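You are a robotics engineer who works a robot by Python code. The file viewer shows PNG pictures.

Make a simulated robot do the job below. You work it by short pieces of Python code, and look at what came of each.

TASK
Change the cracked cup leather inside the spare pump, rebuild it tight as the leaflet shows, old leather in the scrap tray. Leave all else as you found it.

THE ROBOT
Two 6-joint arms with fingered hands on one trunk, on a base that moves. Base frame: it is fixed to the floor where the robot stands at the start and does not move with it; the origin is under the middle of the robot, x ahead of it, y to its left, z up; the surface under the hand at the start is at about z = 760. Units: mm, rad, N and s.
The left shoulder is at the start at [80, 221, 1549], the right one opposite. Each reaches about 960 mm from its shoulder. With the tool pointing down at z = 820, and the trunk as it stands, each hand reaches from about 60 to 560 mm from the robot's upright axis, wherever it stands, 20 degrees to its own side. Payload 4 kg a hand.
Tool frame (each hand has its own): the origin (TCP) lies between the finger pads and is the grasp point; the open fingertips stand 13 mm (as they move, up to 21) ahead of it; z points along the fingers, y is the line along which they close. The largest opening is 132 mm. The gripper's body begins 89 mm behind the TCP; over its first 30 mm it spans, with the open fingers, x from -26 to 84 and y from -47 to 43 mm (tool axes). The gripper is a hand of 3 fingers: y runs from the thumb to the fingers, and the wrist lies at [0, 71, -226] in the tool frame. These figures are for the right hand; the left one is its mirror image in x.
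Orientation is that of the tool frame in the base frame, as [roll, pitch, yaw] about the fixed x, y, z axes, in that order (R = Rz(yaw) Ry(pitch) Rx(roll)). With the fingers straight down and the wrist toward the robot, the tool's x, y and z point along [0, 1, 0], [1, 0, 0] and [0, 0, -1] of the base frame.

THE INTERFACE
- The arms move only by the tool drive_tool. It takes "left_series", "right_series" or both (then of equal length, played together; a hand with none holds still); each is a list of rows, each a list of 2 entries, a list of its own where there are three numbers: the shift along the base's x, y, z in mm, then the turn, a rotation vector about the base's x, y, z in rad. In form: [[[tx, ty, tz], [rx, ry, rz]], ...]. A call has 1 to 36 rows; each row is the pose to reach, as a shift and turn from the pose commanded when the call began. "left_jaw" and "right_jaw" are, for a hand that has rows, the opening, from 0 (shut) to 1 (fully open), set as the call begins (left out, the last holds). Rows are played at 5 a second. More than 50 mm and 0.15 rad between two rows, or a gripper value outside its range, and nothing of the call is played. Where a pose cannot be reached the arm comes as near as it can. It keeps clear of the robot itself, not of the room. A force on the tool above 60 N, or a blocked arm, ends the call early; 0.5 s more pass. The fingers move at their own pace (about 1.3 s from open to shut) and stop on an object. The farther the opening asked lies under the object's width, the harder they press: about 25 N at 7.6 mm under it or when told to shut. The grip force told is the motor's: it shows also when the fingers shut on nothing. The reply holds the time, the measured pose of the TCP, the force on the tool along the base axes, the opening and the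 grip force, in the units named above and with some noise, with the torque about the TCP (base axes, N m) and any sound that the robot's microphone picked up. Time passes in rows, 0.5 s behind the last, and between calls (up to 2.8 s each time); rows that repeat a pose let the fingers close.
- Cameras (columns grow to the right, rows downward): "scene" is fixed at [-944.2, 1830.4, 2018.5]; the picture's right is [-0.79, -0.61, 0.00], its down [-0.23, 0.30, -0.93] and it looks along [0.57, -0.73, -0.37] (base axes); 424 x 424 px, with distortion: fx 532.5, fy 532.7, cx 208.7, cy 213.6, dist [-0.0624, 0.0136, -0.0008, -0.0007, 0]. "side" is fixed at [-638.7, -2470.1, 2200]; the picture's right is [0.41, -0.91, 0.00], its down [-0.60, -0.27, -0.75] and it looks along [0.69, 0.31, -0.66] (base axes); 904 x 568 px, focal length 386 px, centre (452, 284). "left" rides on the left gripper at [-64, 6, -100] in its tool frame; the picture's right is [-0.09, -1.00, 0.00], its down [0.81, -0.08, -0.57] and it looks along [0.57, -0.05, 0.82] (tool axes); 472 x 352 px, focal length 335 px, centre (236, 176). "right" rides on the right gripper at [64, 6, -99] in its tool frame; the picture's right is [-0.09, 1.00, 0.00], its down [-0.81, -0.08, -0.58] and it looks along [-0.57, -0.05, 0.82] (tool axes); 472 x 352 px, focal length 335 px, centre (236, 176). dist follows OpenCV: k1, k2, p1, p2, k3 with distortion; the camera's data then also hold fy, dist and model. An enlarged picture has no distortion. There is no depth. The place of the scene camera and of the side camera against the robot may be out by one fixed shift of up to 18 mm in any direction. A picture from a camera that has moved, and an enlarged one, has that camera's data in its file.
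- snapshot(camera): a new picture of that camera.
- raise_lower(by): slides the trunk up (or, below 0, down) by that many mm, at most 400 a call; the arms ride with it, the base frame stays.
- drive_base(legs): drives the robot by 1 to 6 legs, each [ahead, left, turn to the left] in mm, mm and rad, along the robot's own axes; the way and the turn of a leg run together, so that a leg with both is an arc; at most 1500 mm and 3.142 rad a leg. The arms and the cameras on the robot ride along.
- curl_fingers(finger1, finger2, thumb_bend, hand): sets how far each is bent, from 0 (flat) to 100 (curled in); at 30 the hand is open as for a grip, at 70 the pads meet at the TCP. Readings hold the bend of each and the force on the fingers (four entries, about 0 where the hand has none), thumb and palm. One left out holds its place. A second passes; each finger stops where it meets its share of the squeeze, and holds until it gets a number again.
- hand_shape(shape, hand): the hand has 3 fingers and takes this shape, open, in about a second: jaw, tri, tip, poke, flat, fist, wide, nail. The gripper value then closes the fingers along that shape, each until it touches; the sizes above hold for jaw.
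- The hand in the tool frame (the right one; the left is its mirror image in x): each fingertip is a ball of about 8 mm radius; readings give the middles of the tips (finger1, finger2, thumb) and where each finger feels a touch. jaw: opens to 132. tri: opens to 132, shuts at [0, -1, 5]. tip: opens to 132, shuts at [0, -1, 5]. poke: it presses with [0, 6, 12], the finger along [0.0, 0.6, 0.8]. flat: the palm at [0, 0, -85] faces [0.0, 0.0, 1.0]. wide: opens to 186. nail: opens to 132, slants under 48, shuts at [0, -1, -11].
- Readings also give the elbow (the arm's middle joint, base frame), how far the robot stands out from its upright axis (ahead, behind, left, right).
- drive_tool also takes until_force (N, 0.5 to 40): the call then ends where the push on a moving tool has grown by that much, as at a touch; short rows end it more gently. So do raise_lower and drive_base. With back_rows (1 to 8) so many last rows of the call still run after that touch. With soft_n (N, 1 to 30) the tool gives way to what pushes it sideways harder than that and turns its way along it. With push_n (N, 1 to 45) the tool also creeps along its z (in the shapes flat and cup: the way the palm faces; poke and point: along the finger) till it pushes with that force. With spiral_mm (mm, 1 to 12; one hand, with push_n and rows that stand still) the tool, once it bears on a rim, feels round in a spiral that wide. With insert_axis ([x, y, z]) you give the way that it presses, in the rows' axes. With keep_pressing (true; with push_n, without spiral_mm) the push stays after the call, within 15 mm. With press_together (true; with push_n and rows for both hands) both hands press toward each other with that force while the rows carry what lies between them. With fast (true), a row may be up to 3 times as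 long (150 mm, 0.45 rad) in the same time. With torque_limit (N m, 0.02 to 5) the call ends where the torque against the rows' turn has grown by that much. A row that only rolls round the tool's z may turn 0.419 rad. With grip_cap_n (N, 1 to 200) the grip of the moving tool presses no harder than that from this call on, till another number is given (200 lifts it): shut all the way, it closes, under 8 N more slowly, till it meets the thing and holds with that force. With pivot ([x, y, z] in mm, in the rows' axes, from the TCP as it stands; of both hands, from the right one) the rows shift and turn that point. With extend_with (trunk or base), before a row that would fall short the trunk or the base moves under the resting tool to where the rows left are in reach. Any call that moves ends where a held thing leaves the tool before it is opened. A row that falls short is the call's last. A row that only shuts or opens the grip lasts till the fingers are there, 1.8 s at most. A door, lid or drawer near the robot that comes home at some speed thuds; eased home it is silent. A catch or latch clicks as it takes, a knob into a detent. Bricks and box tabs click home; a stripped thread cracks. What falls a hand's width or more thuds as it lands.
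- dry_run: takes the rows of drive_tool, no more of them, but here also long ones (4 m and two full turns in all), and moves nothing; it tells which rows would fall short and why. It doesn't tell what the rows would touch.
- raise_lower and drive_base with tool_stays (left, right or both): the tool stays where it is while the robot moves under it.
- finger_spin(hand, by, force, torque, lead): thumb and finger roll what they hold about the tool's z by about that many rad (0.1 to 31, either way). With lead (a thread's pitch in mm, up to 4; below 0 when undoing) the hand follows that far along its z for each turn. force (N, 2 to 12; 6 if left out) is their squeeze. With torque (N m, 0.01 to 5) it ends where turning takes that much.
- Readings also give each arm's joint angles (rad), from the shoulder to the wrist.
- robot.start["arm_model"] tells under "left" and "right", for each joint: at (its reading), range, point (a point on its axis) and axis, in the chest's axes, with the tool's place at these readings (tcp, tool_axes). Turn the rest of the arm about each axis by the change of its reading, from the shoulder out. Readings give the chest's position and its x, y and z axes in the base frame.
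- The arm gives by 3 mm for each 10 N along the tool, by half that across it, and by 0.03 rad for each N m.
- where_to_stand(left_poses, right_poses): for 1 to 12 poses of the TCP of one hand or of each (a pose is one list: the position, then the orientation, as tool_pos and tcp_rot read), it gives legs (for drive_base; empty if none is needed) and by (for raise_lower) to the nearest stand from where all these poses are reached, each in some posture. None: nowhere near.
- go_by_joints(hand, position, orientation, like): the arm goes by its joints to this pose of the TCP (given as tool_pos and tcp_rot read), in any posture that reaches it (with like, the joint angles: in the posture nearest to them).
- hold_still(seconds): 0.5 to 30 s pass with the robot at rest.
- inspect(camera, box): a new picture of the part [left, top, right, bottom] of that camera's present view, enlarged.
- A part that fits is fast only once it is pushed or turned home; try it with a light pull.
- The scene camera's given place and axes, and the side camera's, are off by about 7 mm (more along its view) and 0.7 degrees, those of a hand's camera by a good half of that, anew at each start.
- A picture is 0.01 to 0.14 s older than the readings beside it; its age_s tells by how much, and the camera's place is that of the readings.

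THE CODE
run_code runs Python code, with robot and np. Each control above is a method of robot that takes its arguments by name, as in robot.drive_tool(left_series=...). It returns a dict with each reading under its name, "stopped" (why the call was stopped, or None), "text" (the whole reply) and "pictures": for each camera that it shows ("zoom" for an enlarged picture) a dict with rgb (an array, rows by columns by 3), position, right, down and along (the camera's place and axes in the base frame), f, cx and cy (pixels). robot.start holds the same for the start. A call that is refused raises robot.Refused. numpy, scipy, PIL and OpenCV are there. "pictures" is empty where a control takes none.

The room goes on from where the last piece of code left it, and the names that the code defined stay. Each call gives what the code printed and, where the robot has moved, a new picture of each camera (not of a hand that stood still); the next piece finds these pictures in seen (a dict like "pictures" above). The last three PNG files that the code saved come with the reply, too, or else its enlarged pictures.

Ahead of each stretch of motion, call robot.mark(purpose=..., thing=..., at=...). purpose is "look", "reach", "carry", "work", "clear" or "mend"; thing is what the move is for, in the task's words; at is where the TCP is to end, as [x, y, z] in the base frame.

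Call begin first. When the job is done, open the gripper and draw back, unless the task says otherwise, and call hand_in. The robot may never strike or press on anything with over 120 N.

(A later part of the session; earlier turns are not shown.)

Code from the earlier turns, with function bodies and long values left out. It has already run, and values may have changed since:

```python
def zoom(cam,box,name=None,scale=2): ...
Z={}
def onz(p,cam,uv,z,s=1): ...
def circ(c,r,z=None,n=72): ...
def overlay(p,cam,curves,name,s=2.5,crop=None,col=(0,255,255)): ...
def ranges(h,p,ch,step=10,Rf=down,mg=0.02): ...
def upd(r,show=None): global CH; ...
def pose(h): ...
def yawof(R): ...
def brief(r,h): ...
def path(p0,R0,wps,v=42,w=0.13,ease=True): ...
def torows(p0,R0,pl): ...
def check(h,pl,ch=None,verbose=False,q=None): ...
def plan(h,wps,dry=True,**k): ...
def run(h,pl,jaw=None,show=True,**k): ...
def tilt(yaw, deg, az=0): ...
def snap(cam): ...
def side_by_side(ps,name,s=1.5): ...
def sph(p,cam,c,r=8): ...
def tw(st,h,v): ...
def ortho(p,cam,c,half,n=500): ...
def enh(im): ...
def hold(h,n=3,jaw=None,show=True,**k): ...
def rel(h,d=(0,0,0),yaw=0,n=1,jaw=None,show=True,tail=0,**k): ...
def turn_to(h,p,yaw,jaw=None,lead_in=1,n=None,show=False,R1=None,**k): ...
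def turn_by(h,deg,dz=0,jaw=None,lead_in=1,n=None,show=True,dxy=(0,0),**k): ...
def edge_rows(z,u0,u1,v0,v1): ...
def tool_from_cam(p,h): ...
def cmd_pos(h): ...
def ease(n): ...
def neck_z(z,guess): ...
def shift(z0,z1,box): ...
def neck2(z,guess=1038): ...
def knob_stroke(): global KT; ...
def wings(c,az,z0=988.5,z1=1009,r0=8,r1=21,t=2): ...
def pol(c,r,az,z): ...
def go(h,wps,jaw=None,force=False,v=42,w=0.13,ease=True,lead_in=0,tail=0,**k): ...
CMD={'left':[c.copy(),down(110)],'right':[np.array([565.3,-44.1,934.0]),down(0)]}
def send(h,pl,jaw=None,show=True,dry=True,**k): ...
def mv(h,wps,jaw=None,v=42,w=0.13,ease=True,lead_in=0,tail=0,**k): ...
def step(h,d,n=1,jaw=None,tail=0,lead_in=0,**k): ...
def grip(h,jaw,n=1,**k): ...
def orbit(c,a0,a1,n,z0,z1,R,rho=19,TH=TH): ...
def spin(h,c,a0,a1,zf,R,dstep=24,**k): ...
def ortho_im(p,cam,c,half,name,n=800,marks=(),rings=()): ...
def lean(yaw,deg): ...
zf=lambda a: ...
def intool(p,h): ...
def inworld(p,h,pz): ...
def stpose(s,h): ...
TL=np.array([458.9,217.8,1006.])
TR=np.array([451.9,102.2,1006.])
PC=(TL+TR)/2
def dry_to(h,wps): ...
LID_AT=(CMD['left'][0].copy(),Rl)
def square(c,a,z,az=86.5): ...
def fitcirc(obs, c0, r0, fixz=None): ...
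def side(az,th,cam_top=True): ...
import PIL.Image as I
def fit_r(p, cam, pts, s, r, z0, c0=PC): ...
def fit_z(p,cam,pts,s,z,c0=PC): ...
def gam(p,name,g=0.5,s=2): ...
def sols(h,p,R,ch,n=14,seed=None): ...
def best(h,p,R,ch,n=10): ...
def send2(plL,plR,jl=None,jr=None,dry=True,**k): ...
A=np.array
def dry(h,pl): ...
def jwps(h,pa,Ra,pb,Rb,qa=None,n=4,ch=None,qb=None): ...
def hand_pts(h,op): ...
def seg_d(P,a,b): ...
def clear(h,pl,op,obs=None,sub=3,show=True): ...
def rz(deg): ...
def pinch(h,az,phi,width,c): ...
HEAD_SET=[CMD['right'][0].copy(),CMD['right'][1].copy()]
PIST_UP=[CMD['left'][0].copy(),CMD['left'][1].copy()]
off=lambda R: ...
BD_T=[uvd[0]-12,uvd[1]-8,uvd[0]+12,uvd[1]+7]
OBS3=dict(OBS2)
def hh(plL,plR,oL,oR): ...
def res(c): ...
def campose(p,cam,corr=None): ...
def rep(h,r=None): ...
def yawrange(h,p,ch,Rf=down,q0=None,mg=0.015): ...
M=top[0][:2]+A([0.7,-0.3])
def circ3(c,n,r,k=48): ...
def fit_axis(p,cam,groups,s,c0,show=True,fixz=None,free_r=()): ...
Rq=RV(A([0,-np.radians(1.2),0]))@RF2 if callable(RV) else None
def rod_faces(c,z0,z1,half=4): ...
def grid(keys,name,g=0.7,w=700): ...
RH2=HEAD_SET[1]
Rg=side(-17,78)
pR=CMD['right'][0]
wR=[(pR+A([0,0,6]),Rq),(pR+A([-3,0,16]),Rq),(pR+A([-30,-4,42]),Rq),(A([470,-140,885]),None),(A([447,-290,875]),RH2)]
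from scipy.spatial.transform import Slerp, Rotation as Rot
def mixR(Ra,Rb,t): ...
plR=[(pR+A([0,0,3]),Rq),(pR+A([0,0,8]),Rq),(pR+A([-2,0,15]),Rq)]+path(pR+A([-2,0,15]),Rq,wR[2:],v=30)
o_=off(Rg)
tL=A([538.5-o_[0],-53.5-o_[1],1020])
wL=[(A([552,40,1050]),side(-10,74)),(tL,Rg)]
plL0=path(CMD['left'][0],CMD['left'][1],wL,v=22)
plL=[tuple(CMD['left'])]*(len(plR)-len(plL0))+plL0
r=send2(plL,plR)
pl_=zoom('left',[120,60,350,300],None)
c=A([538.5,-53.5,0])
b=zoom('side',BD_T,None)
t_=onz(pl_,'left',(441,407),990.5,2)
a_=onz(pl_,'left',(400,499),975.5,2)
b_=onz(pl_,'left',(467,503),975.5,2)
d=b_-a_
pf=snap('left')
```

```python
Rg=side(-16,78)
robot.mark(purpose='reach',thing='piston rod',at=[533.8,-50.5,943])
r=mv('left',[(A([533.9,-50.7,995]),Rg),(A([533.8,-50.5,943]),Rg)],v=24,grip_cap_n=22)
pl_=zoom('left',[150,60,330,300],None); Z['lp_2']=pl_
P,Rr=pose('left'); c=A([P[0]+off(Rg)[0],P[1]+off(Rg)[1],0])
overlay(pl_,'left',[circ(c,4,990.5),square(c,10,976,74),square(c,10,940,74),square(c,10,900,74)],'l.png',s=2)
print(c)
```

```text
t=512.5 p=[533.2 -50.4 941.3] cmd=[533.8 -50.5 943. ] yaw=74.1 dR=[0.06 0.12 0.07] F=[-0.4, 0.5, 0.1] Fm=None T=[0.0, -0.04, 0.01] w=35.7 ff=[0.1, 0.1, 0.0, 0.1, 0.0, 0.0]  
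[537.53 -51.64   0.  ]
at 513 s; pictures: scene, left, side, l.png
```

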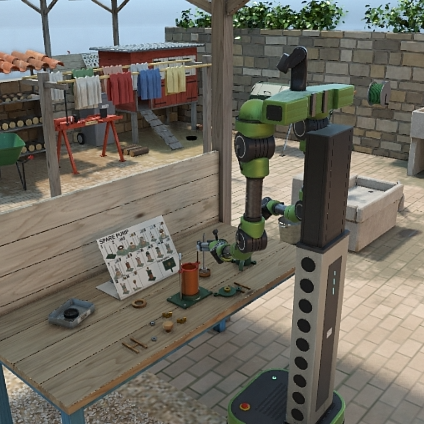

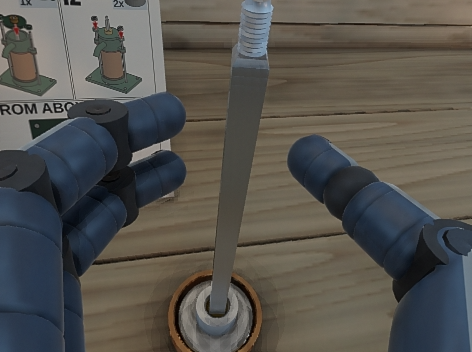

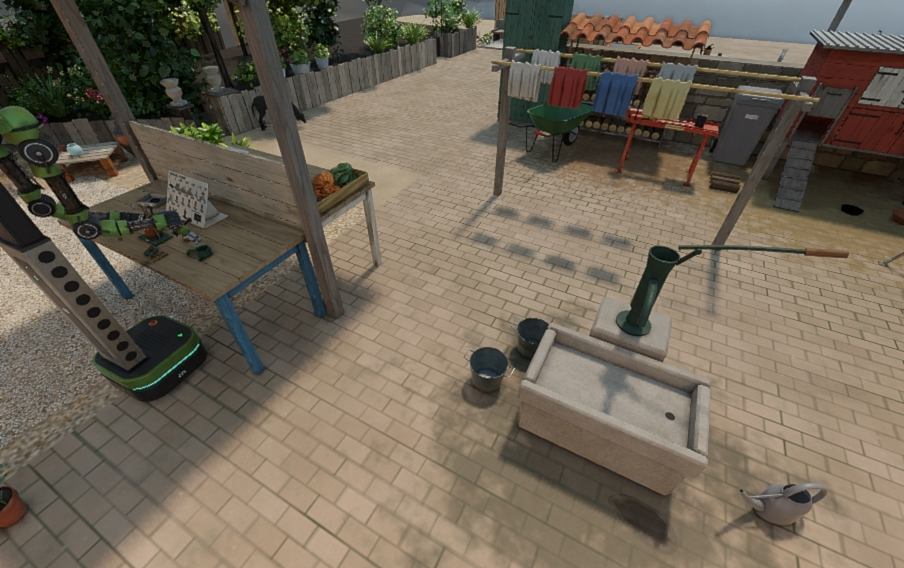

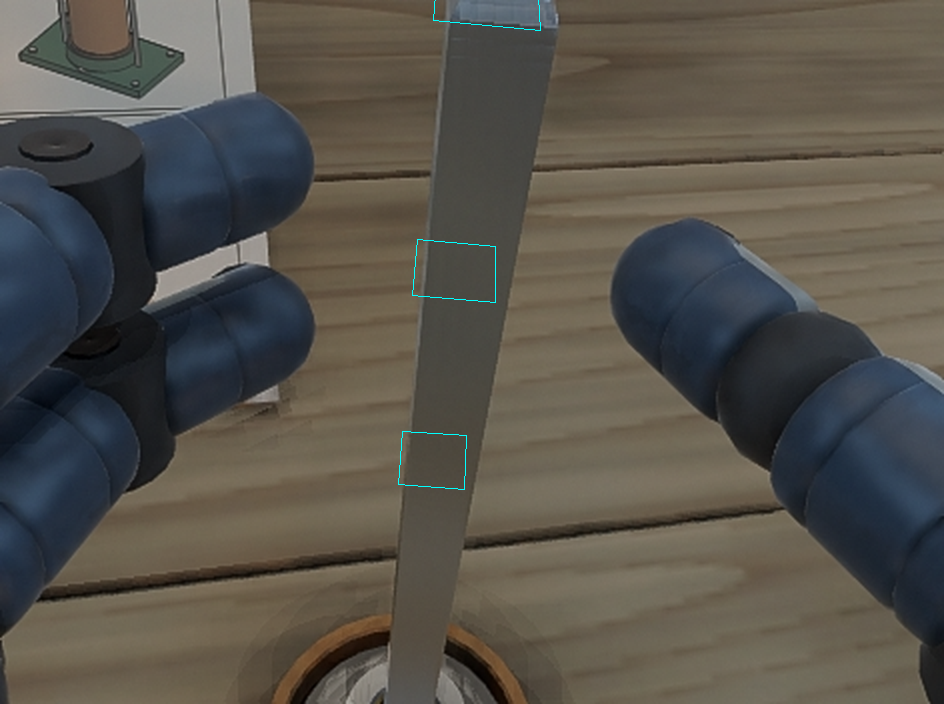

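```python
pg_=A([533.6,-51.4,943])
r=send('left',[(pg_,Rg)]*3,jaw=0,grip_cap_n=22)
print(r['left_fingertips'],r['left_touch'])
Ru=side(-3.5,78)
o_=off(Ru); top=A([PC[0]-o_[0],PC[1]-o_[1],1108])
print(top, PIST_UP[0], off(side(2,78)))
wps=[(pg_+A([0,0,25]),Rg),(A([536,-20,1060]),side(-14,78)),(A([538,70,1118]),side(-9,78)),(A([522,146,1122]),side(-4,78)),(A([490,158.5,1118]),Ru),(top+A([1,0,0]),Ru)]
pl=path(pg_,Rg,wps,v=26)
for p_,R_ in pl:
    c=p_[:2]+off(R_); print(np.round(p_,1),'disc bottom',round(p_[2]-1.7-179,1),'dist TR',round(np.linalg.norm(c-A(TR[:2])),1),'TL',round(np.linalg.norm(c-A(TL[:2])),1),'PC',round(np.linalg.norm(c-A(PC[:2])),1))
print(dry('left',pl)); check('left',pl); clear('left',pl,10,{k:OBS3[k] for k in ('TL','TR','barrel')})
```

```text
t=514.5 p=[533.4 -51.4 941.8] cmd=[533.6 -51.4 943. ] yaw=74.1 dR=[0.09 0.23 0.07] F=[-0.1, -0.5, -0.3] Fm=[0.34, -0.03, 0.01] T=[0.05, 0.0, 0.02] w=8.3 ff=[9.1, 10.7, 0.1, 0.0, 19.8, 0.0]  
[[-12.1, 11.1, 3.7], [11.8, 10.8, 5.0], [0.4, -9.8, 3.0]] [[-11.9, 5.5, 4.0], [11.8, 5.6, 4.8], [0.7, -3.6, 3.5]]
[ 450.91  160.27 1108.  ] [ 452.2  158.7 1105. ] [4.5  0.16]
[533.6 -51.4 949.4] disc bottom 768.7 dist TR 177.1 TL 281.7 PC 228.1
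[533.6 -51.4 968.8] disc bottom 788.1 dist TR 177.1 TL 281.7 PC 228.1
[533.9 -48.2 994.3] disc bottom 813.6 dist TR 174.5 TL 278.8 PC 225.2
[ 534.6  -40.8 1018.9] disc bottom 838.2 dist TR 168.4 TL 271.8 PC 218.5
[ 535.4  -30.3 1042.4] disc bottom 861.7 dist TR 159.9 TL 262.0 PC 209.2
[ 536.1  -16.9 1064.4] disc bottom 883.7 dist TR 149.3 TL 249.5 PC 197.2
[ 536.8    0.8 1083. ] disc bottom 902.3 dist TR 135.8 TL 232.9 PC 181.7
[ 537.3   21.3 1098.6] disc bottom 917.9 dist TR 121.5 TL 214.0 PC 164.1
[ 537.8   44.  1110.8] disc bottom 930.1 dist TR 107.9 TL 193.5 PC 145.5
[ 538.    68.7 1117.9] disc bottom 937.2 dist TR 96.8 TL 171.6 PC 126.7
[ 536.3   94.3 1119.9] disc bottom 939.2 dist TR 89.3 TL 148.7 PC 108.1
[ 531.9  119.6 1121.2] disc bottom 940.5 dist TR 86.2 TL 125.5 PC 90.7
[ 523.4  143.8 1122. ] disc bottom 941.3 dist TR 86.5 TL 101.4 PC 74.4
[ 501.7  156.3 1119.8] disc bottom 939.1 dist TR 76.4 TL 77.8 PC 50.9
[ 476.6  159.5 1115.2] disc bottom 934.5 dist TR 64.1 TL 62.7 PC 25.7
[ 458.   160.2 1110. ] disc bottom 929.3 dist TR 58.7 TL 58.0 PC 7.1
[ 451.9  160.3 1108. ] disc bottom 927.3 dist TR 58.0 TL 57.9 PC 1.0
ok
rows 17 worst margin 0.479 end q [ 0.15 -0.59  2.09  1.43 -0.91  0.17]
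{'TL': (86.0, 16), 'TR': (67.4, 1), 'barrel': (84.9, 0)} zmin 927.7
at 515 s; pictures: scene, left, side
```

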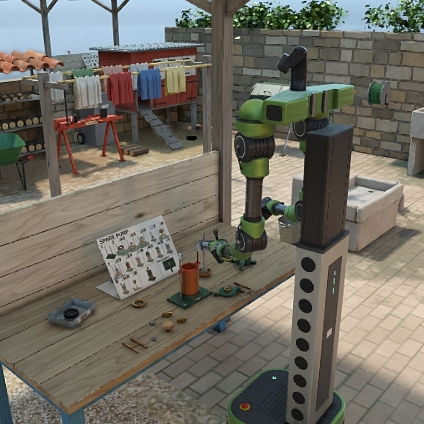

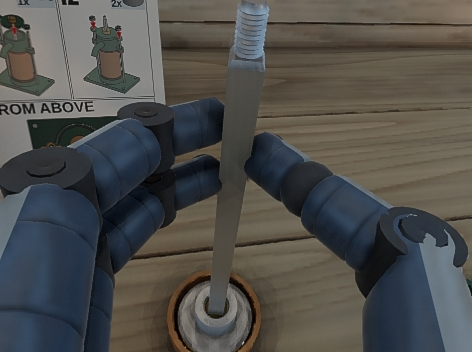

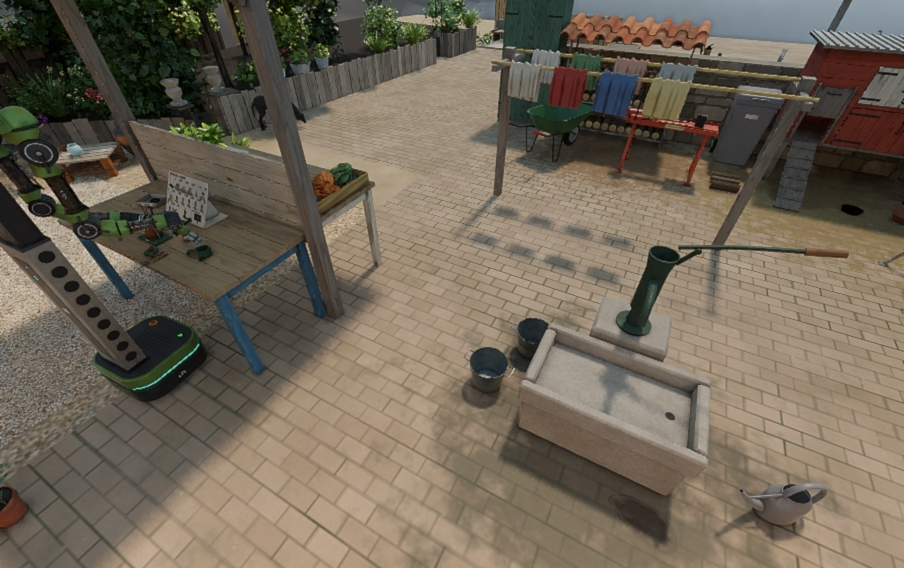

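```python
top=A([451.8,159.4,1108.0])
wps=[(pg_+A([0,0,25]),Rg),(A([536,-20,1060]),side(-14,78)),(A([538,70,1119]),side(-9,78)),(A([522,146,1123]),side(-4,78)),(A([490,158.0,1119]),Ru),(top,Ru)]
pl=path(pg_,Rg,wps,v=24)
robot.mark(purpose='carry',thing='piston with new cup leather',at=[float(x) for x in top])
r=send('left',pl+[pl[-1]])
print(r['left_fingertips'],r.get('heard'))
def look_piston(tag):
    a=zoom('scene',[176,244,206,274],None); b=zoom('side',[136,208,154,220],None); l=zoom('left',[140,200,300,352],None)
    Z['s'+tag]=a; Z['d'+tag]=b; Z['l'+tag]=l
    return a,b,l
a,b,l=look_piston('pi1')
c=A([PC[0],PC[1],0])
cur=[circ(c,33.7,917),circ(c,41.5,917),circ(c,31.5,925),circ(c,32.4,949)]
overlay(a,'scene',cur,'s.png',s=2.2); overlay(b,'side',cur,'b.png',s=1.3); overlay(l,'left',cur,'l.png',s=2.4)
```

```text
t=518.7 p=[ 450.7  157.9 1105.1] cmd=[ 451.8  159.4 1108. ] yaw=86.9 dR=[-0.15  0.54  0.36] F=[-1.0, 1.6, -5.5] Fm=None T=[-0.01, 0.04, 0.04] w=8.2 ff=[9.4, 10.3, 0.1, 0.0, 19.7, 0.0]  
[[-12.1, 11.1, 3.7], [11.8, 10.8, 5.0], [0.4, -9.8, 3.0]] None
at 519 s; pictures: scene, left, side, s.png, b.png, l.png
```

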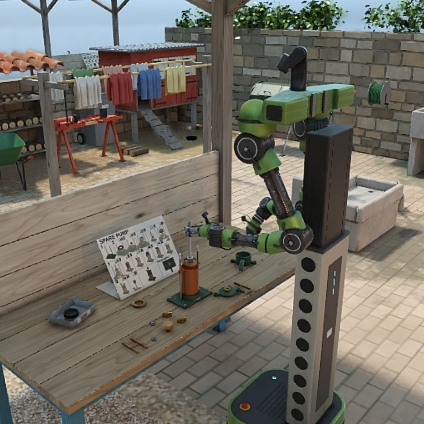

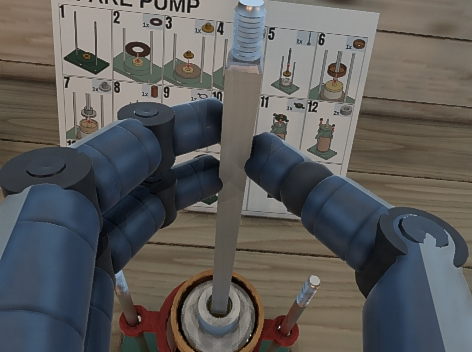

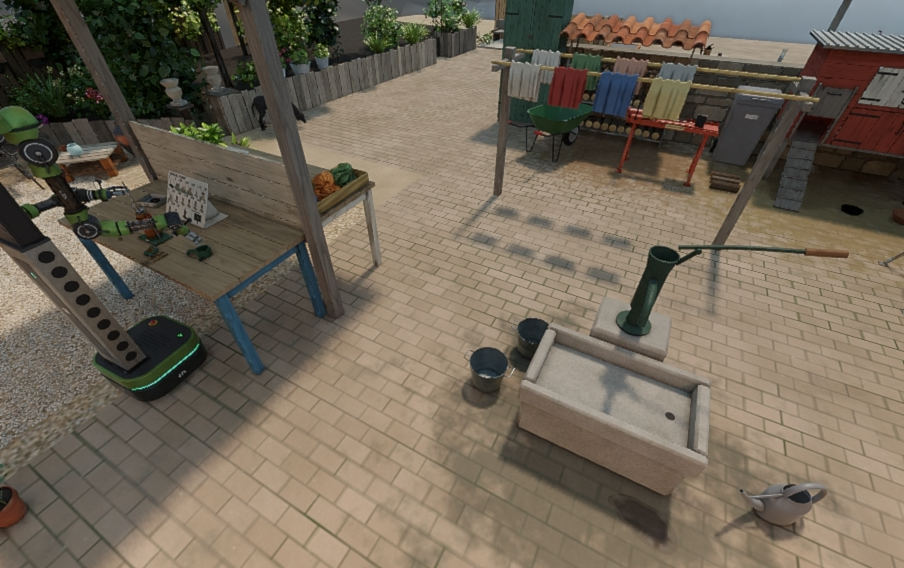

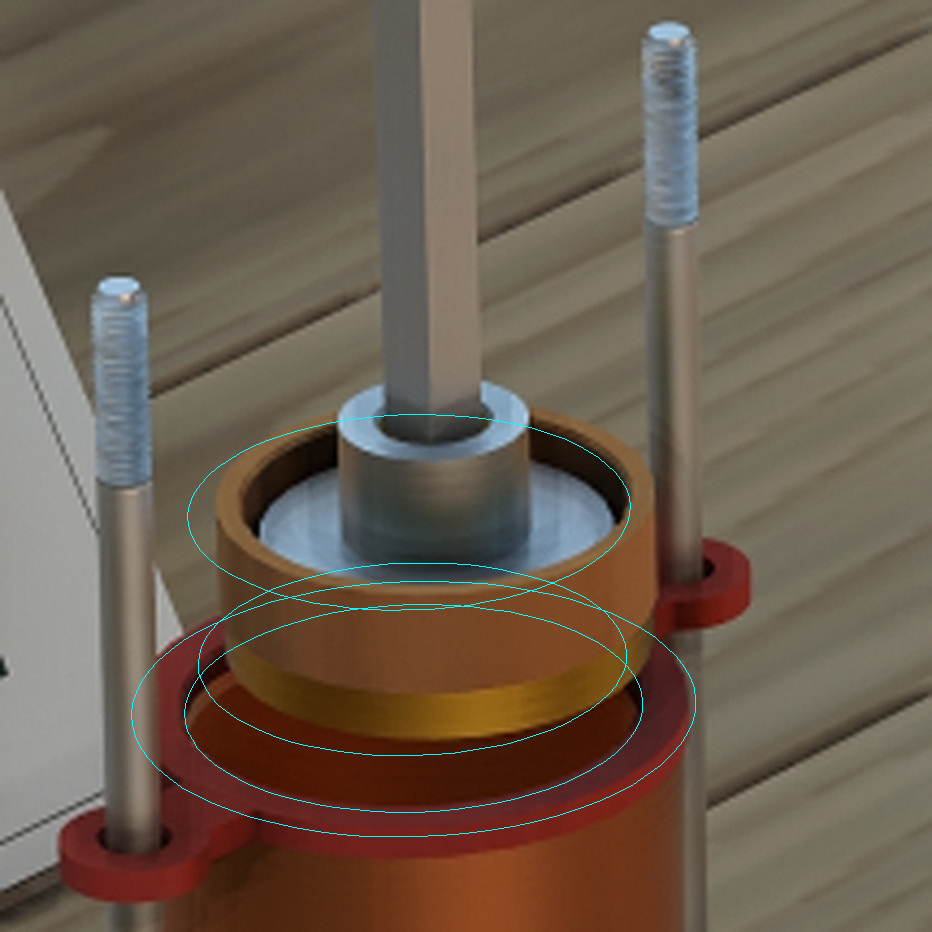

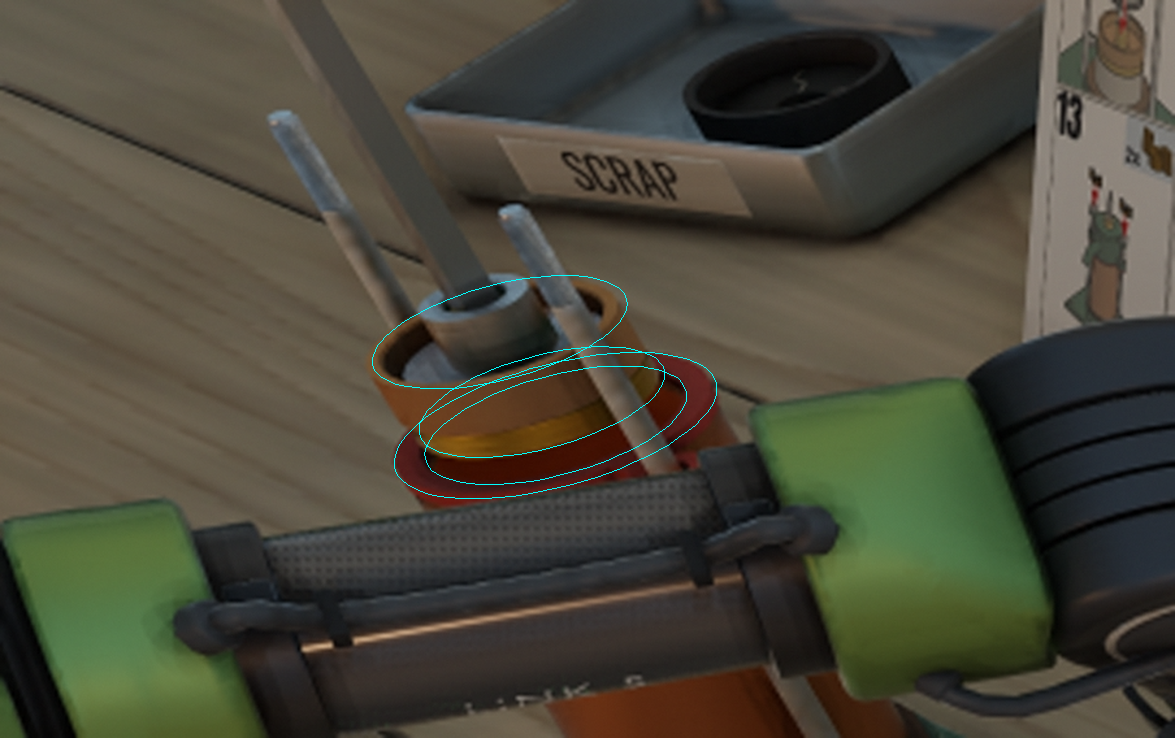

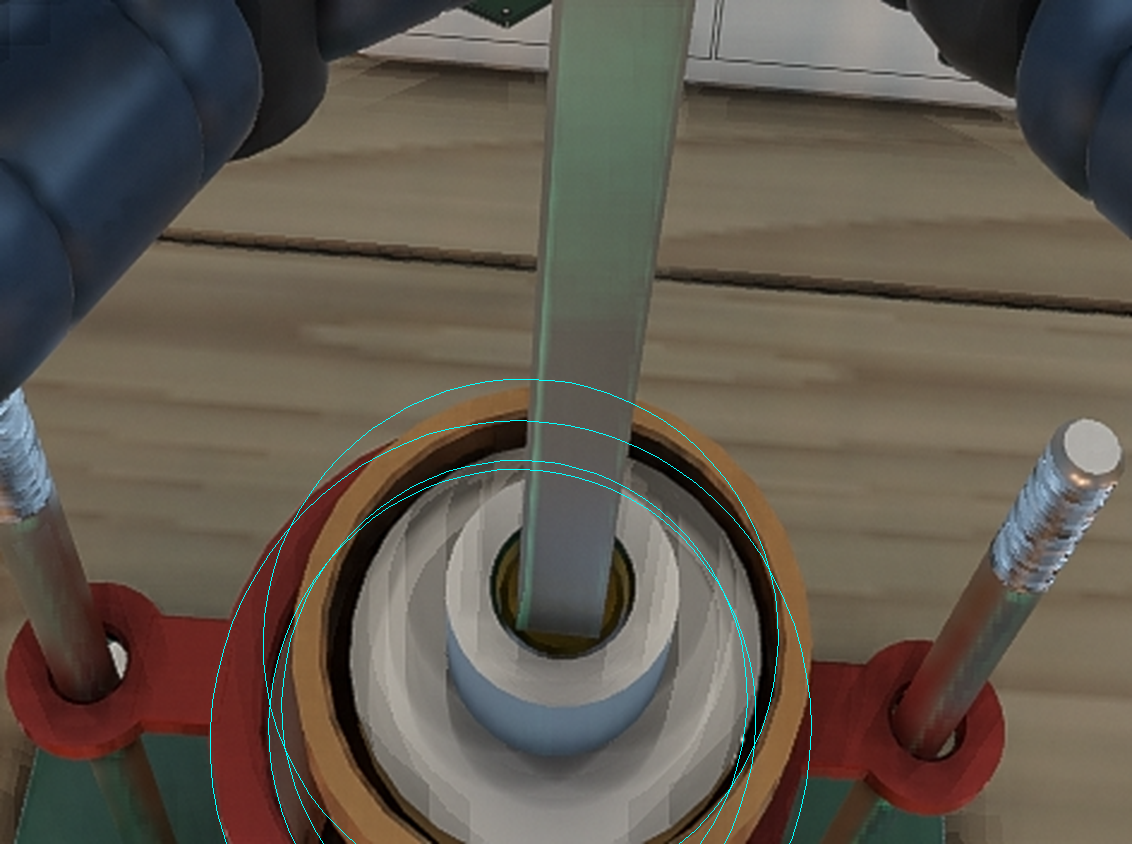

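```python
r=robot.hold_still(seconds=0.5); upd(r); print(r['left_tool_pos'],r['left_tcp_rot'],r['left_mean force'])
a,b,l=look_piston('pi2')
overlay(a,'scene',cur,'s.png',s=2.2); overlay(b,'side',cur,'b.png',s=1.3); overlay(l,'left',cur+[circ(A([TL[0],TL[1],0]),4,1006),circ(A([TR[0],TR[1],0]),4,1006),circ(A([TL[0],TL[1],0]),5,917),circ(A([TR[0],TR[1],0]),5,917),circ(c,14.2,962.5)],'l.png',s=2.4)
```

```text
[450.8, 158.1, 1105.4] [-3.127, 1.352, 3.101] [0.03, 0.04, -6.49]
at 520 s; pictures: scene, side, s.png, b.png, l.png
```

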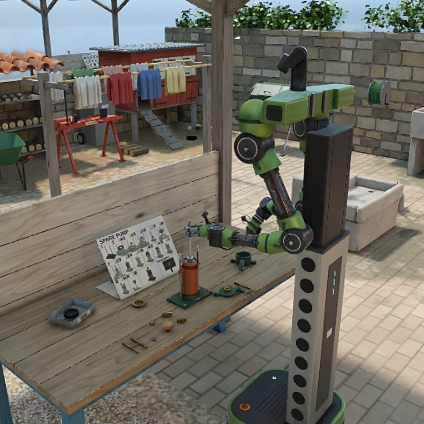

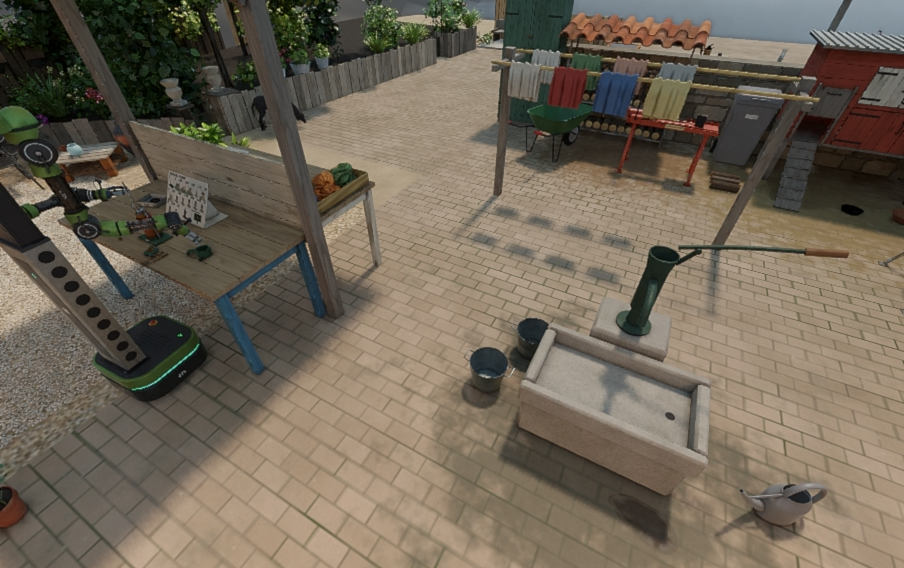

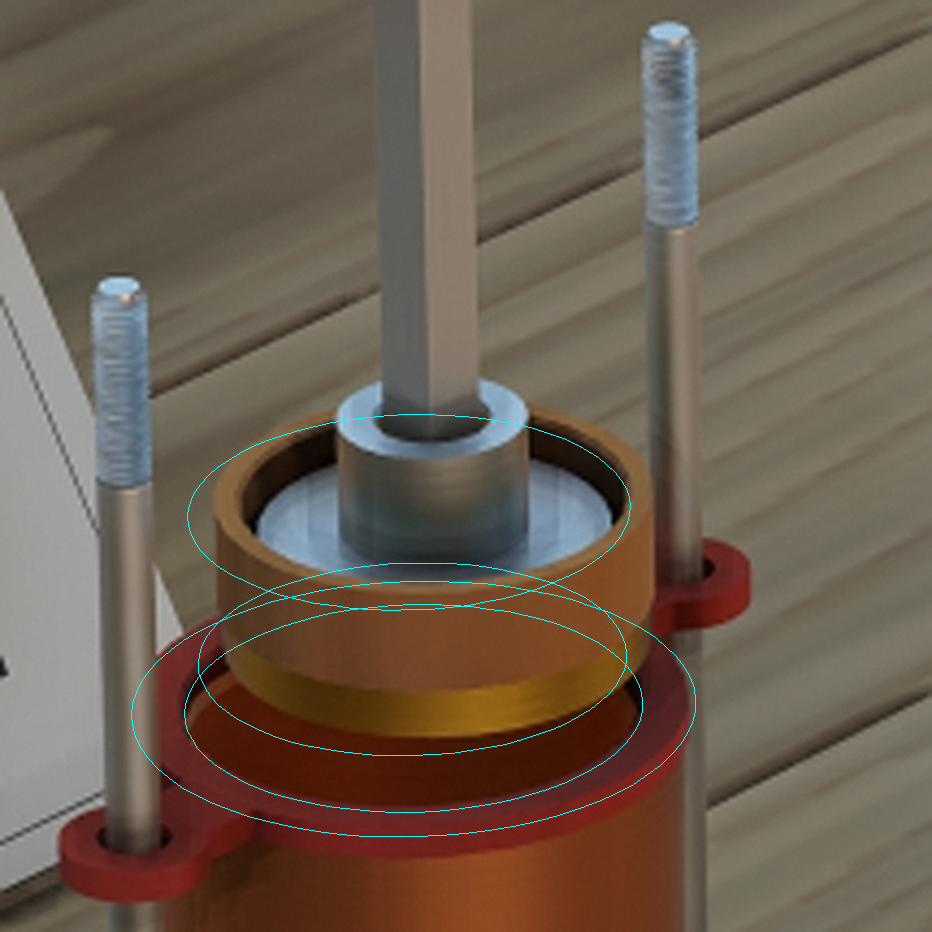

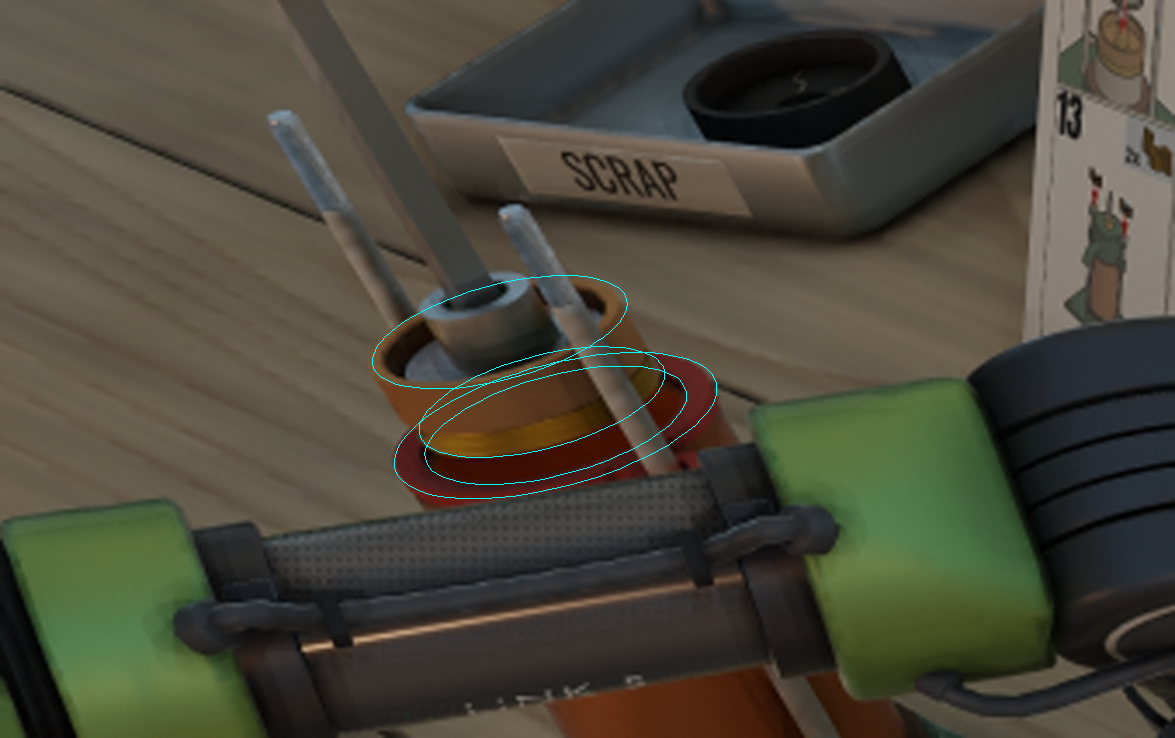

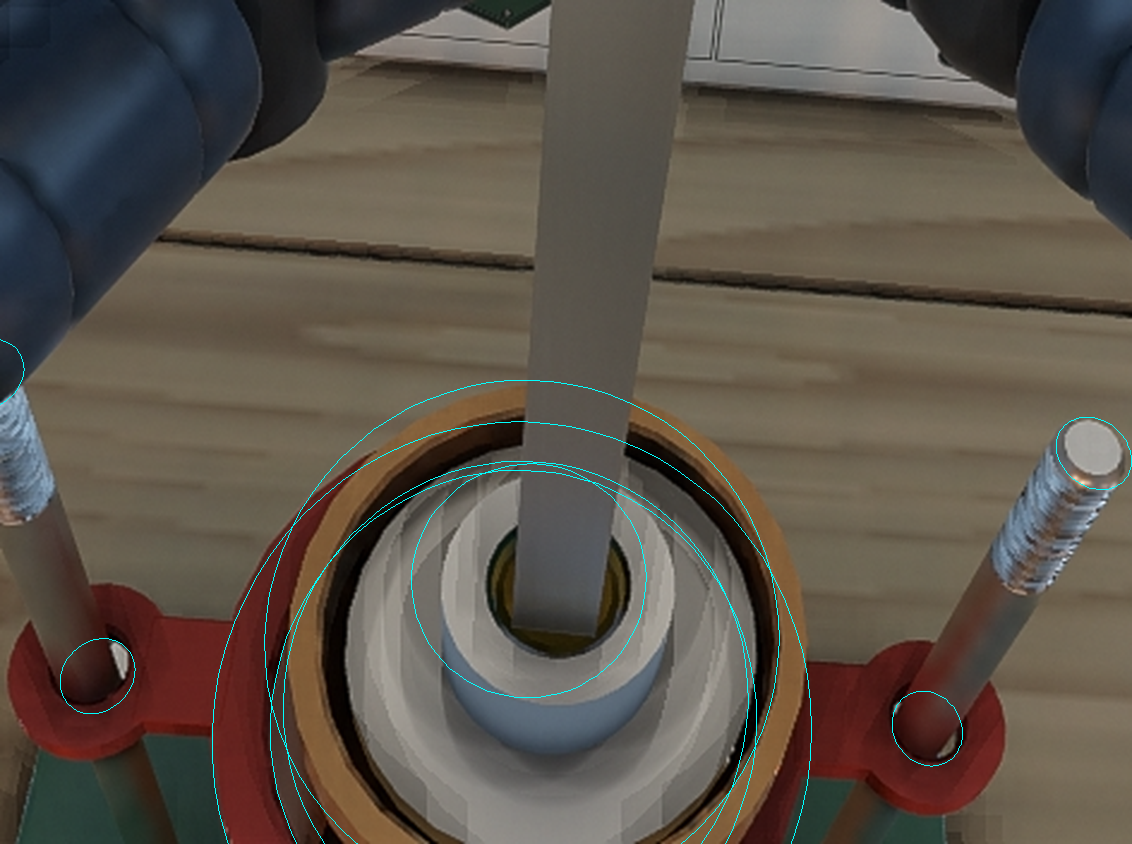

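```python
robot.mark(purpose='carry',thing='piston with new cup leather',at=[452.6,162.2,1002])
zs=[1106,1103,1099,1095,1090,1085,1079,1073,1065,1055,1040,1025,1015,1008,1004,1001,998]
xs=np.interp(zs,[1000,1070,1103,1106,1108],[452.3,452.9,453.1,452.9,451.8]); ys=np.interp(zs,[1000,1070,1103,1106,1108],[161.8,163.0,163.2,162.6,159.4])
pl=[(A([x,y,z]),Ru) for x,y,z in zip(xs,ys,zs)]
r=send('left',pl,until_force=4.5)
print(r['left_fingertips'],r.get('heard'))
a,b,l=look_piston('pi3')
I.fromarray(a['rgb']).resize((700,700)).save('s.png'); I.fromarray(l['rgb']).resize((944,704)).save('l.png')
```

```text
t=525.8 p=[ 450.9  163.1 1000. ] cmd=[ 450.73  161.33 1001.46] yaw=86.8 dR=[0.04 0.31 0.29] F=[0.2, -0.2, -3.4] Fm=None T=[0.01, 0.05, 0.0] w=7.4 ff=[9.1, 10.4, 0.1, 0.1, 19.8, 0.0] STOP stopped in row 17 (left hand): the force on the tool changed by as muc 
[[-12.2, 9.4, 4.6], [12.1, 10.0, 4.8], [0.1, -10.6, 3.5]] None
at 526 s; pictures: scene, left, side, s.png, l.png
```

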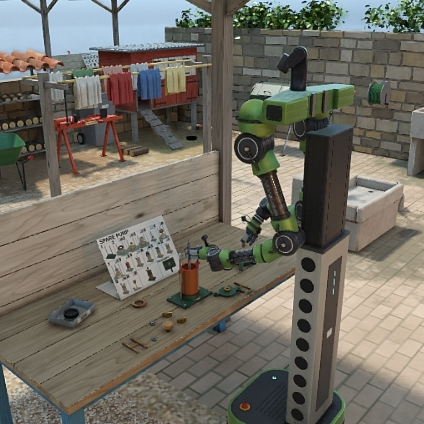

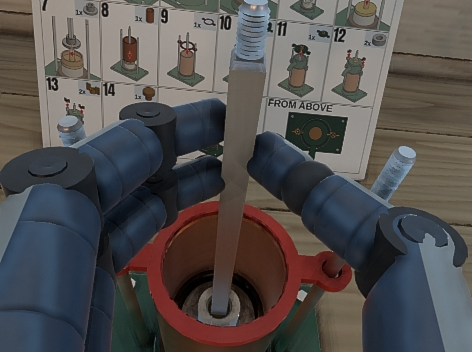

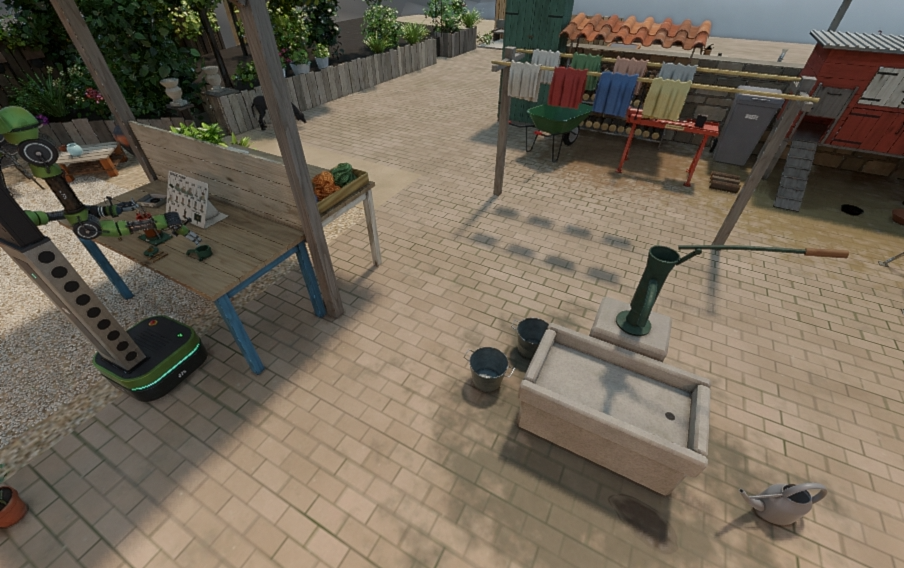

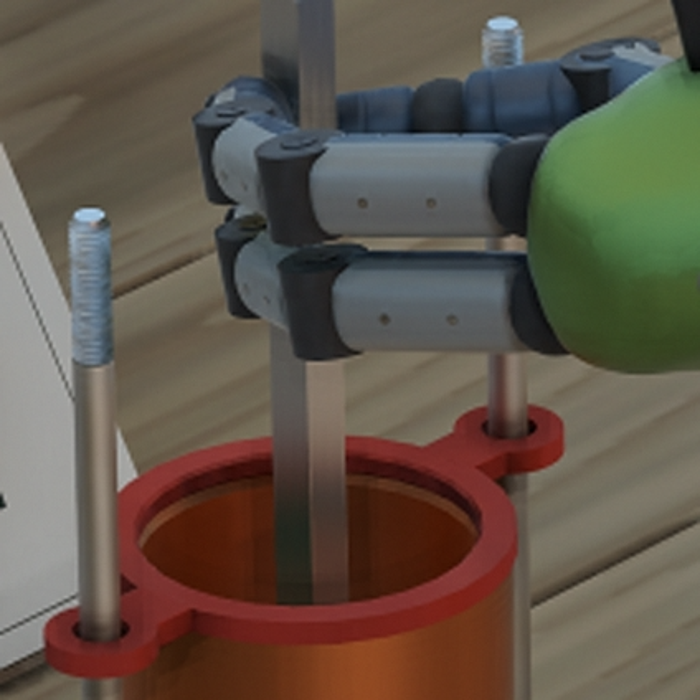

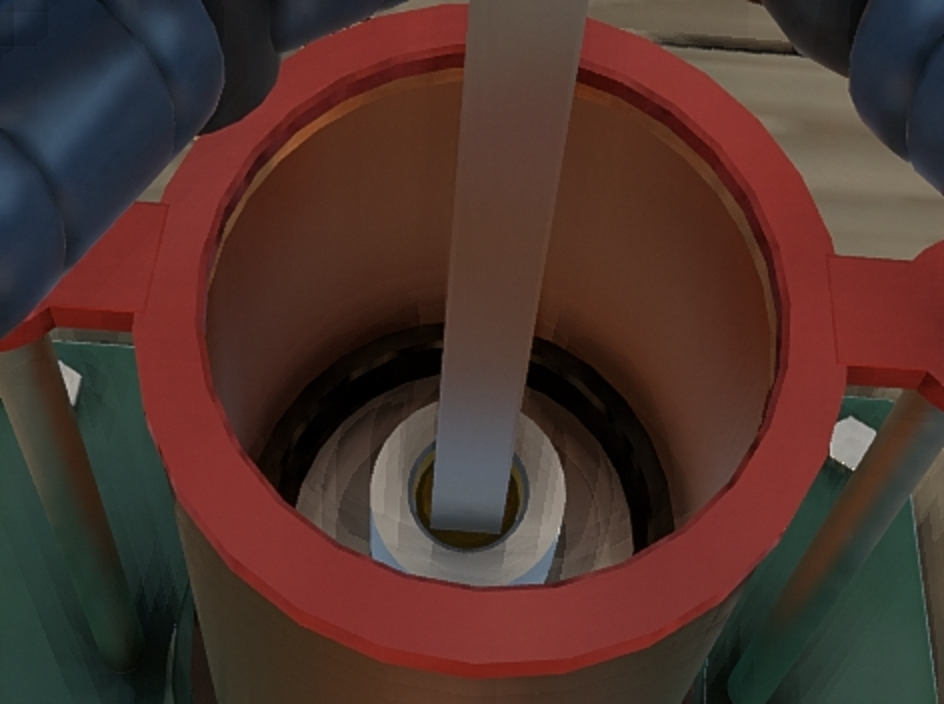

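```python
a=zoom('scene',[168,228,212,272],None); c=A([PC[0],PC[1],0])
overlay(a,'scene',[circ(c,4,1050.5),square(c,10,1036,86.5)],'s.png',s=2.2)
grid(['ll1','ll2','ll3','ll4','ll5','ll6'],'a.png'); grid(['sl1','sl3','sl4','sl6','lid_s','lid_h'],'b.png',w=600)
print(LID_AT)
```

```text
(array([455.68, 159.77, 980.29]), array([[-0.64, -0.77, -0.02],
       [-0.77,  0.64,  0.02],
       [ 0.  ,  0.02, -1.  ]]))
at 526 s; pictures: s.png, a.png, b.png
```

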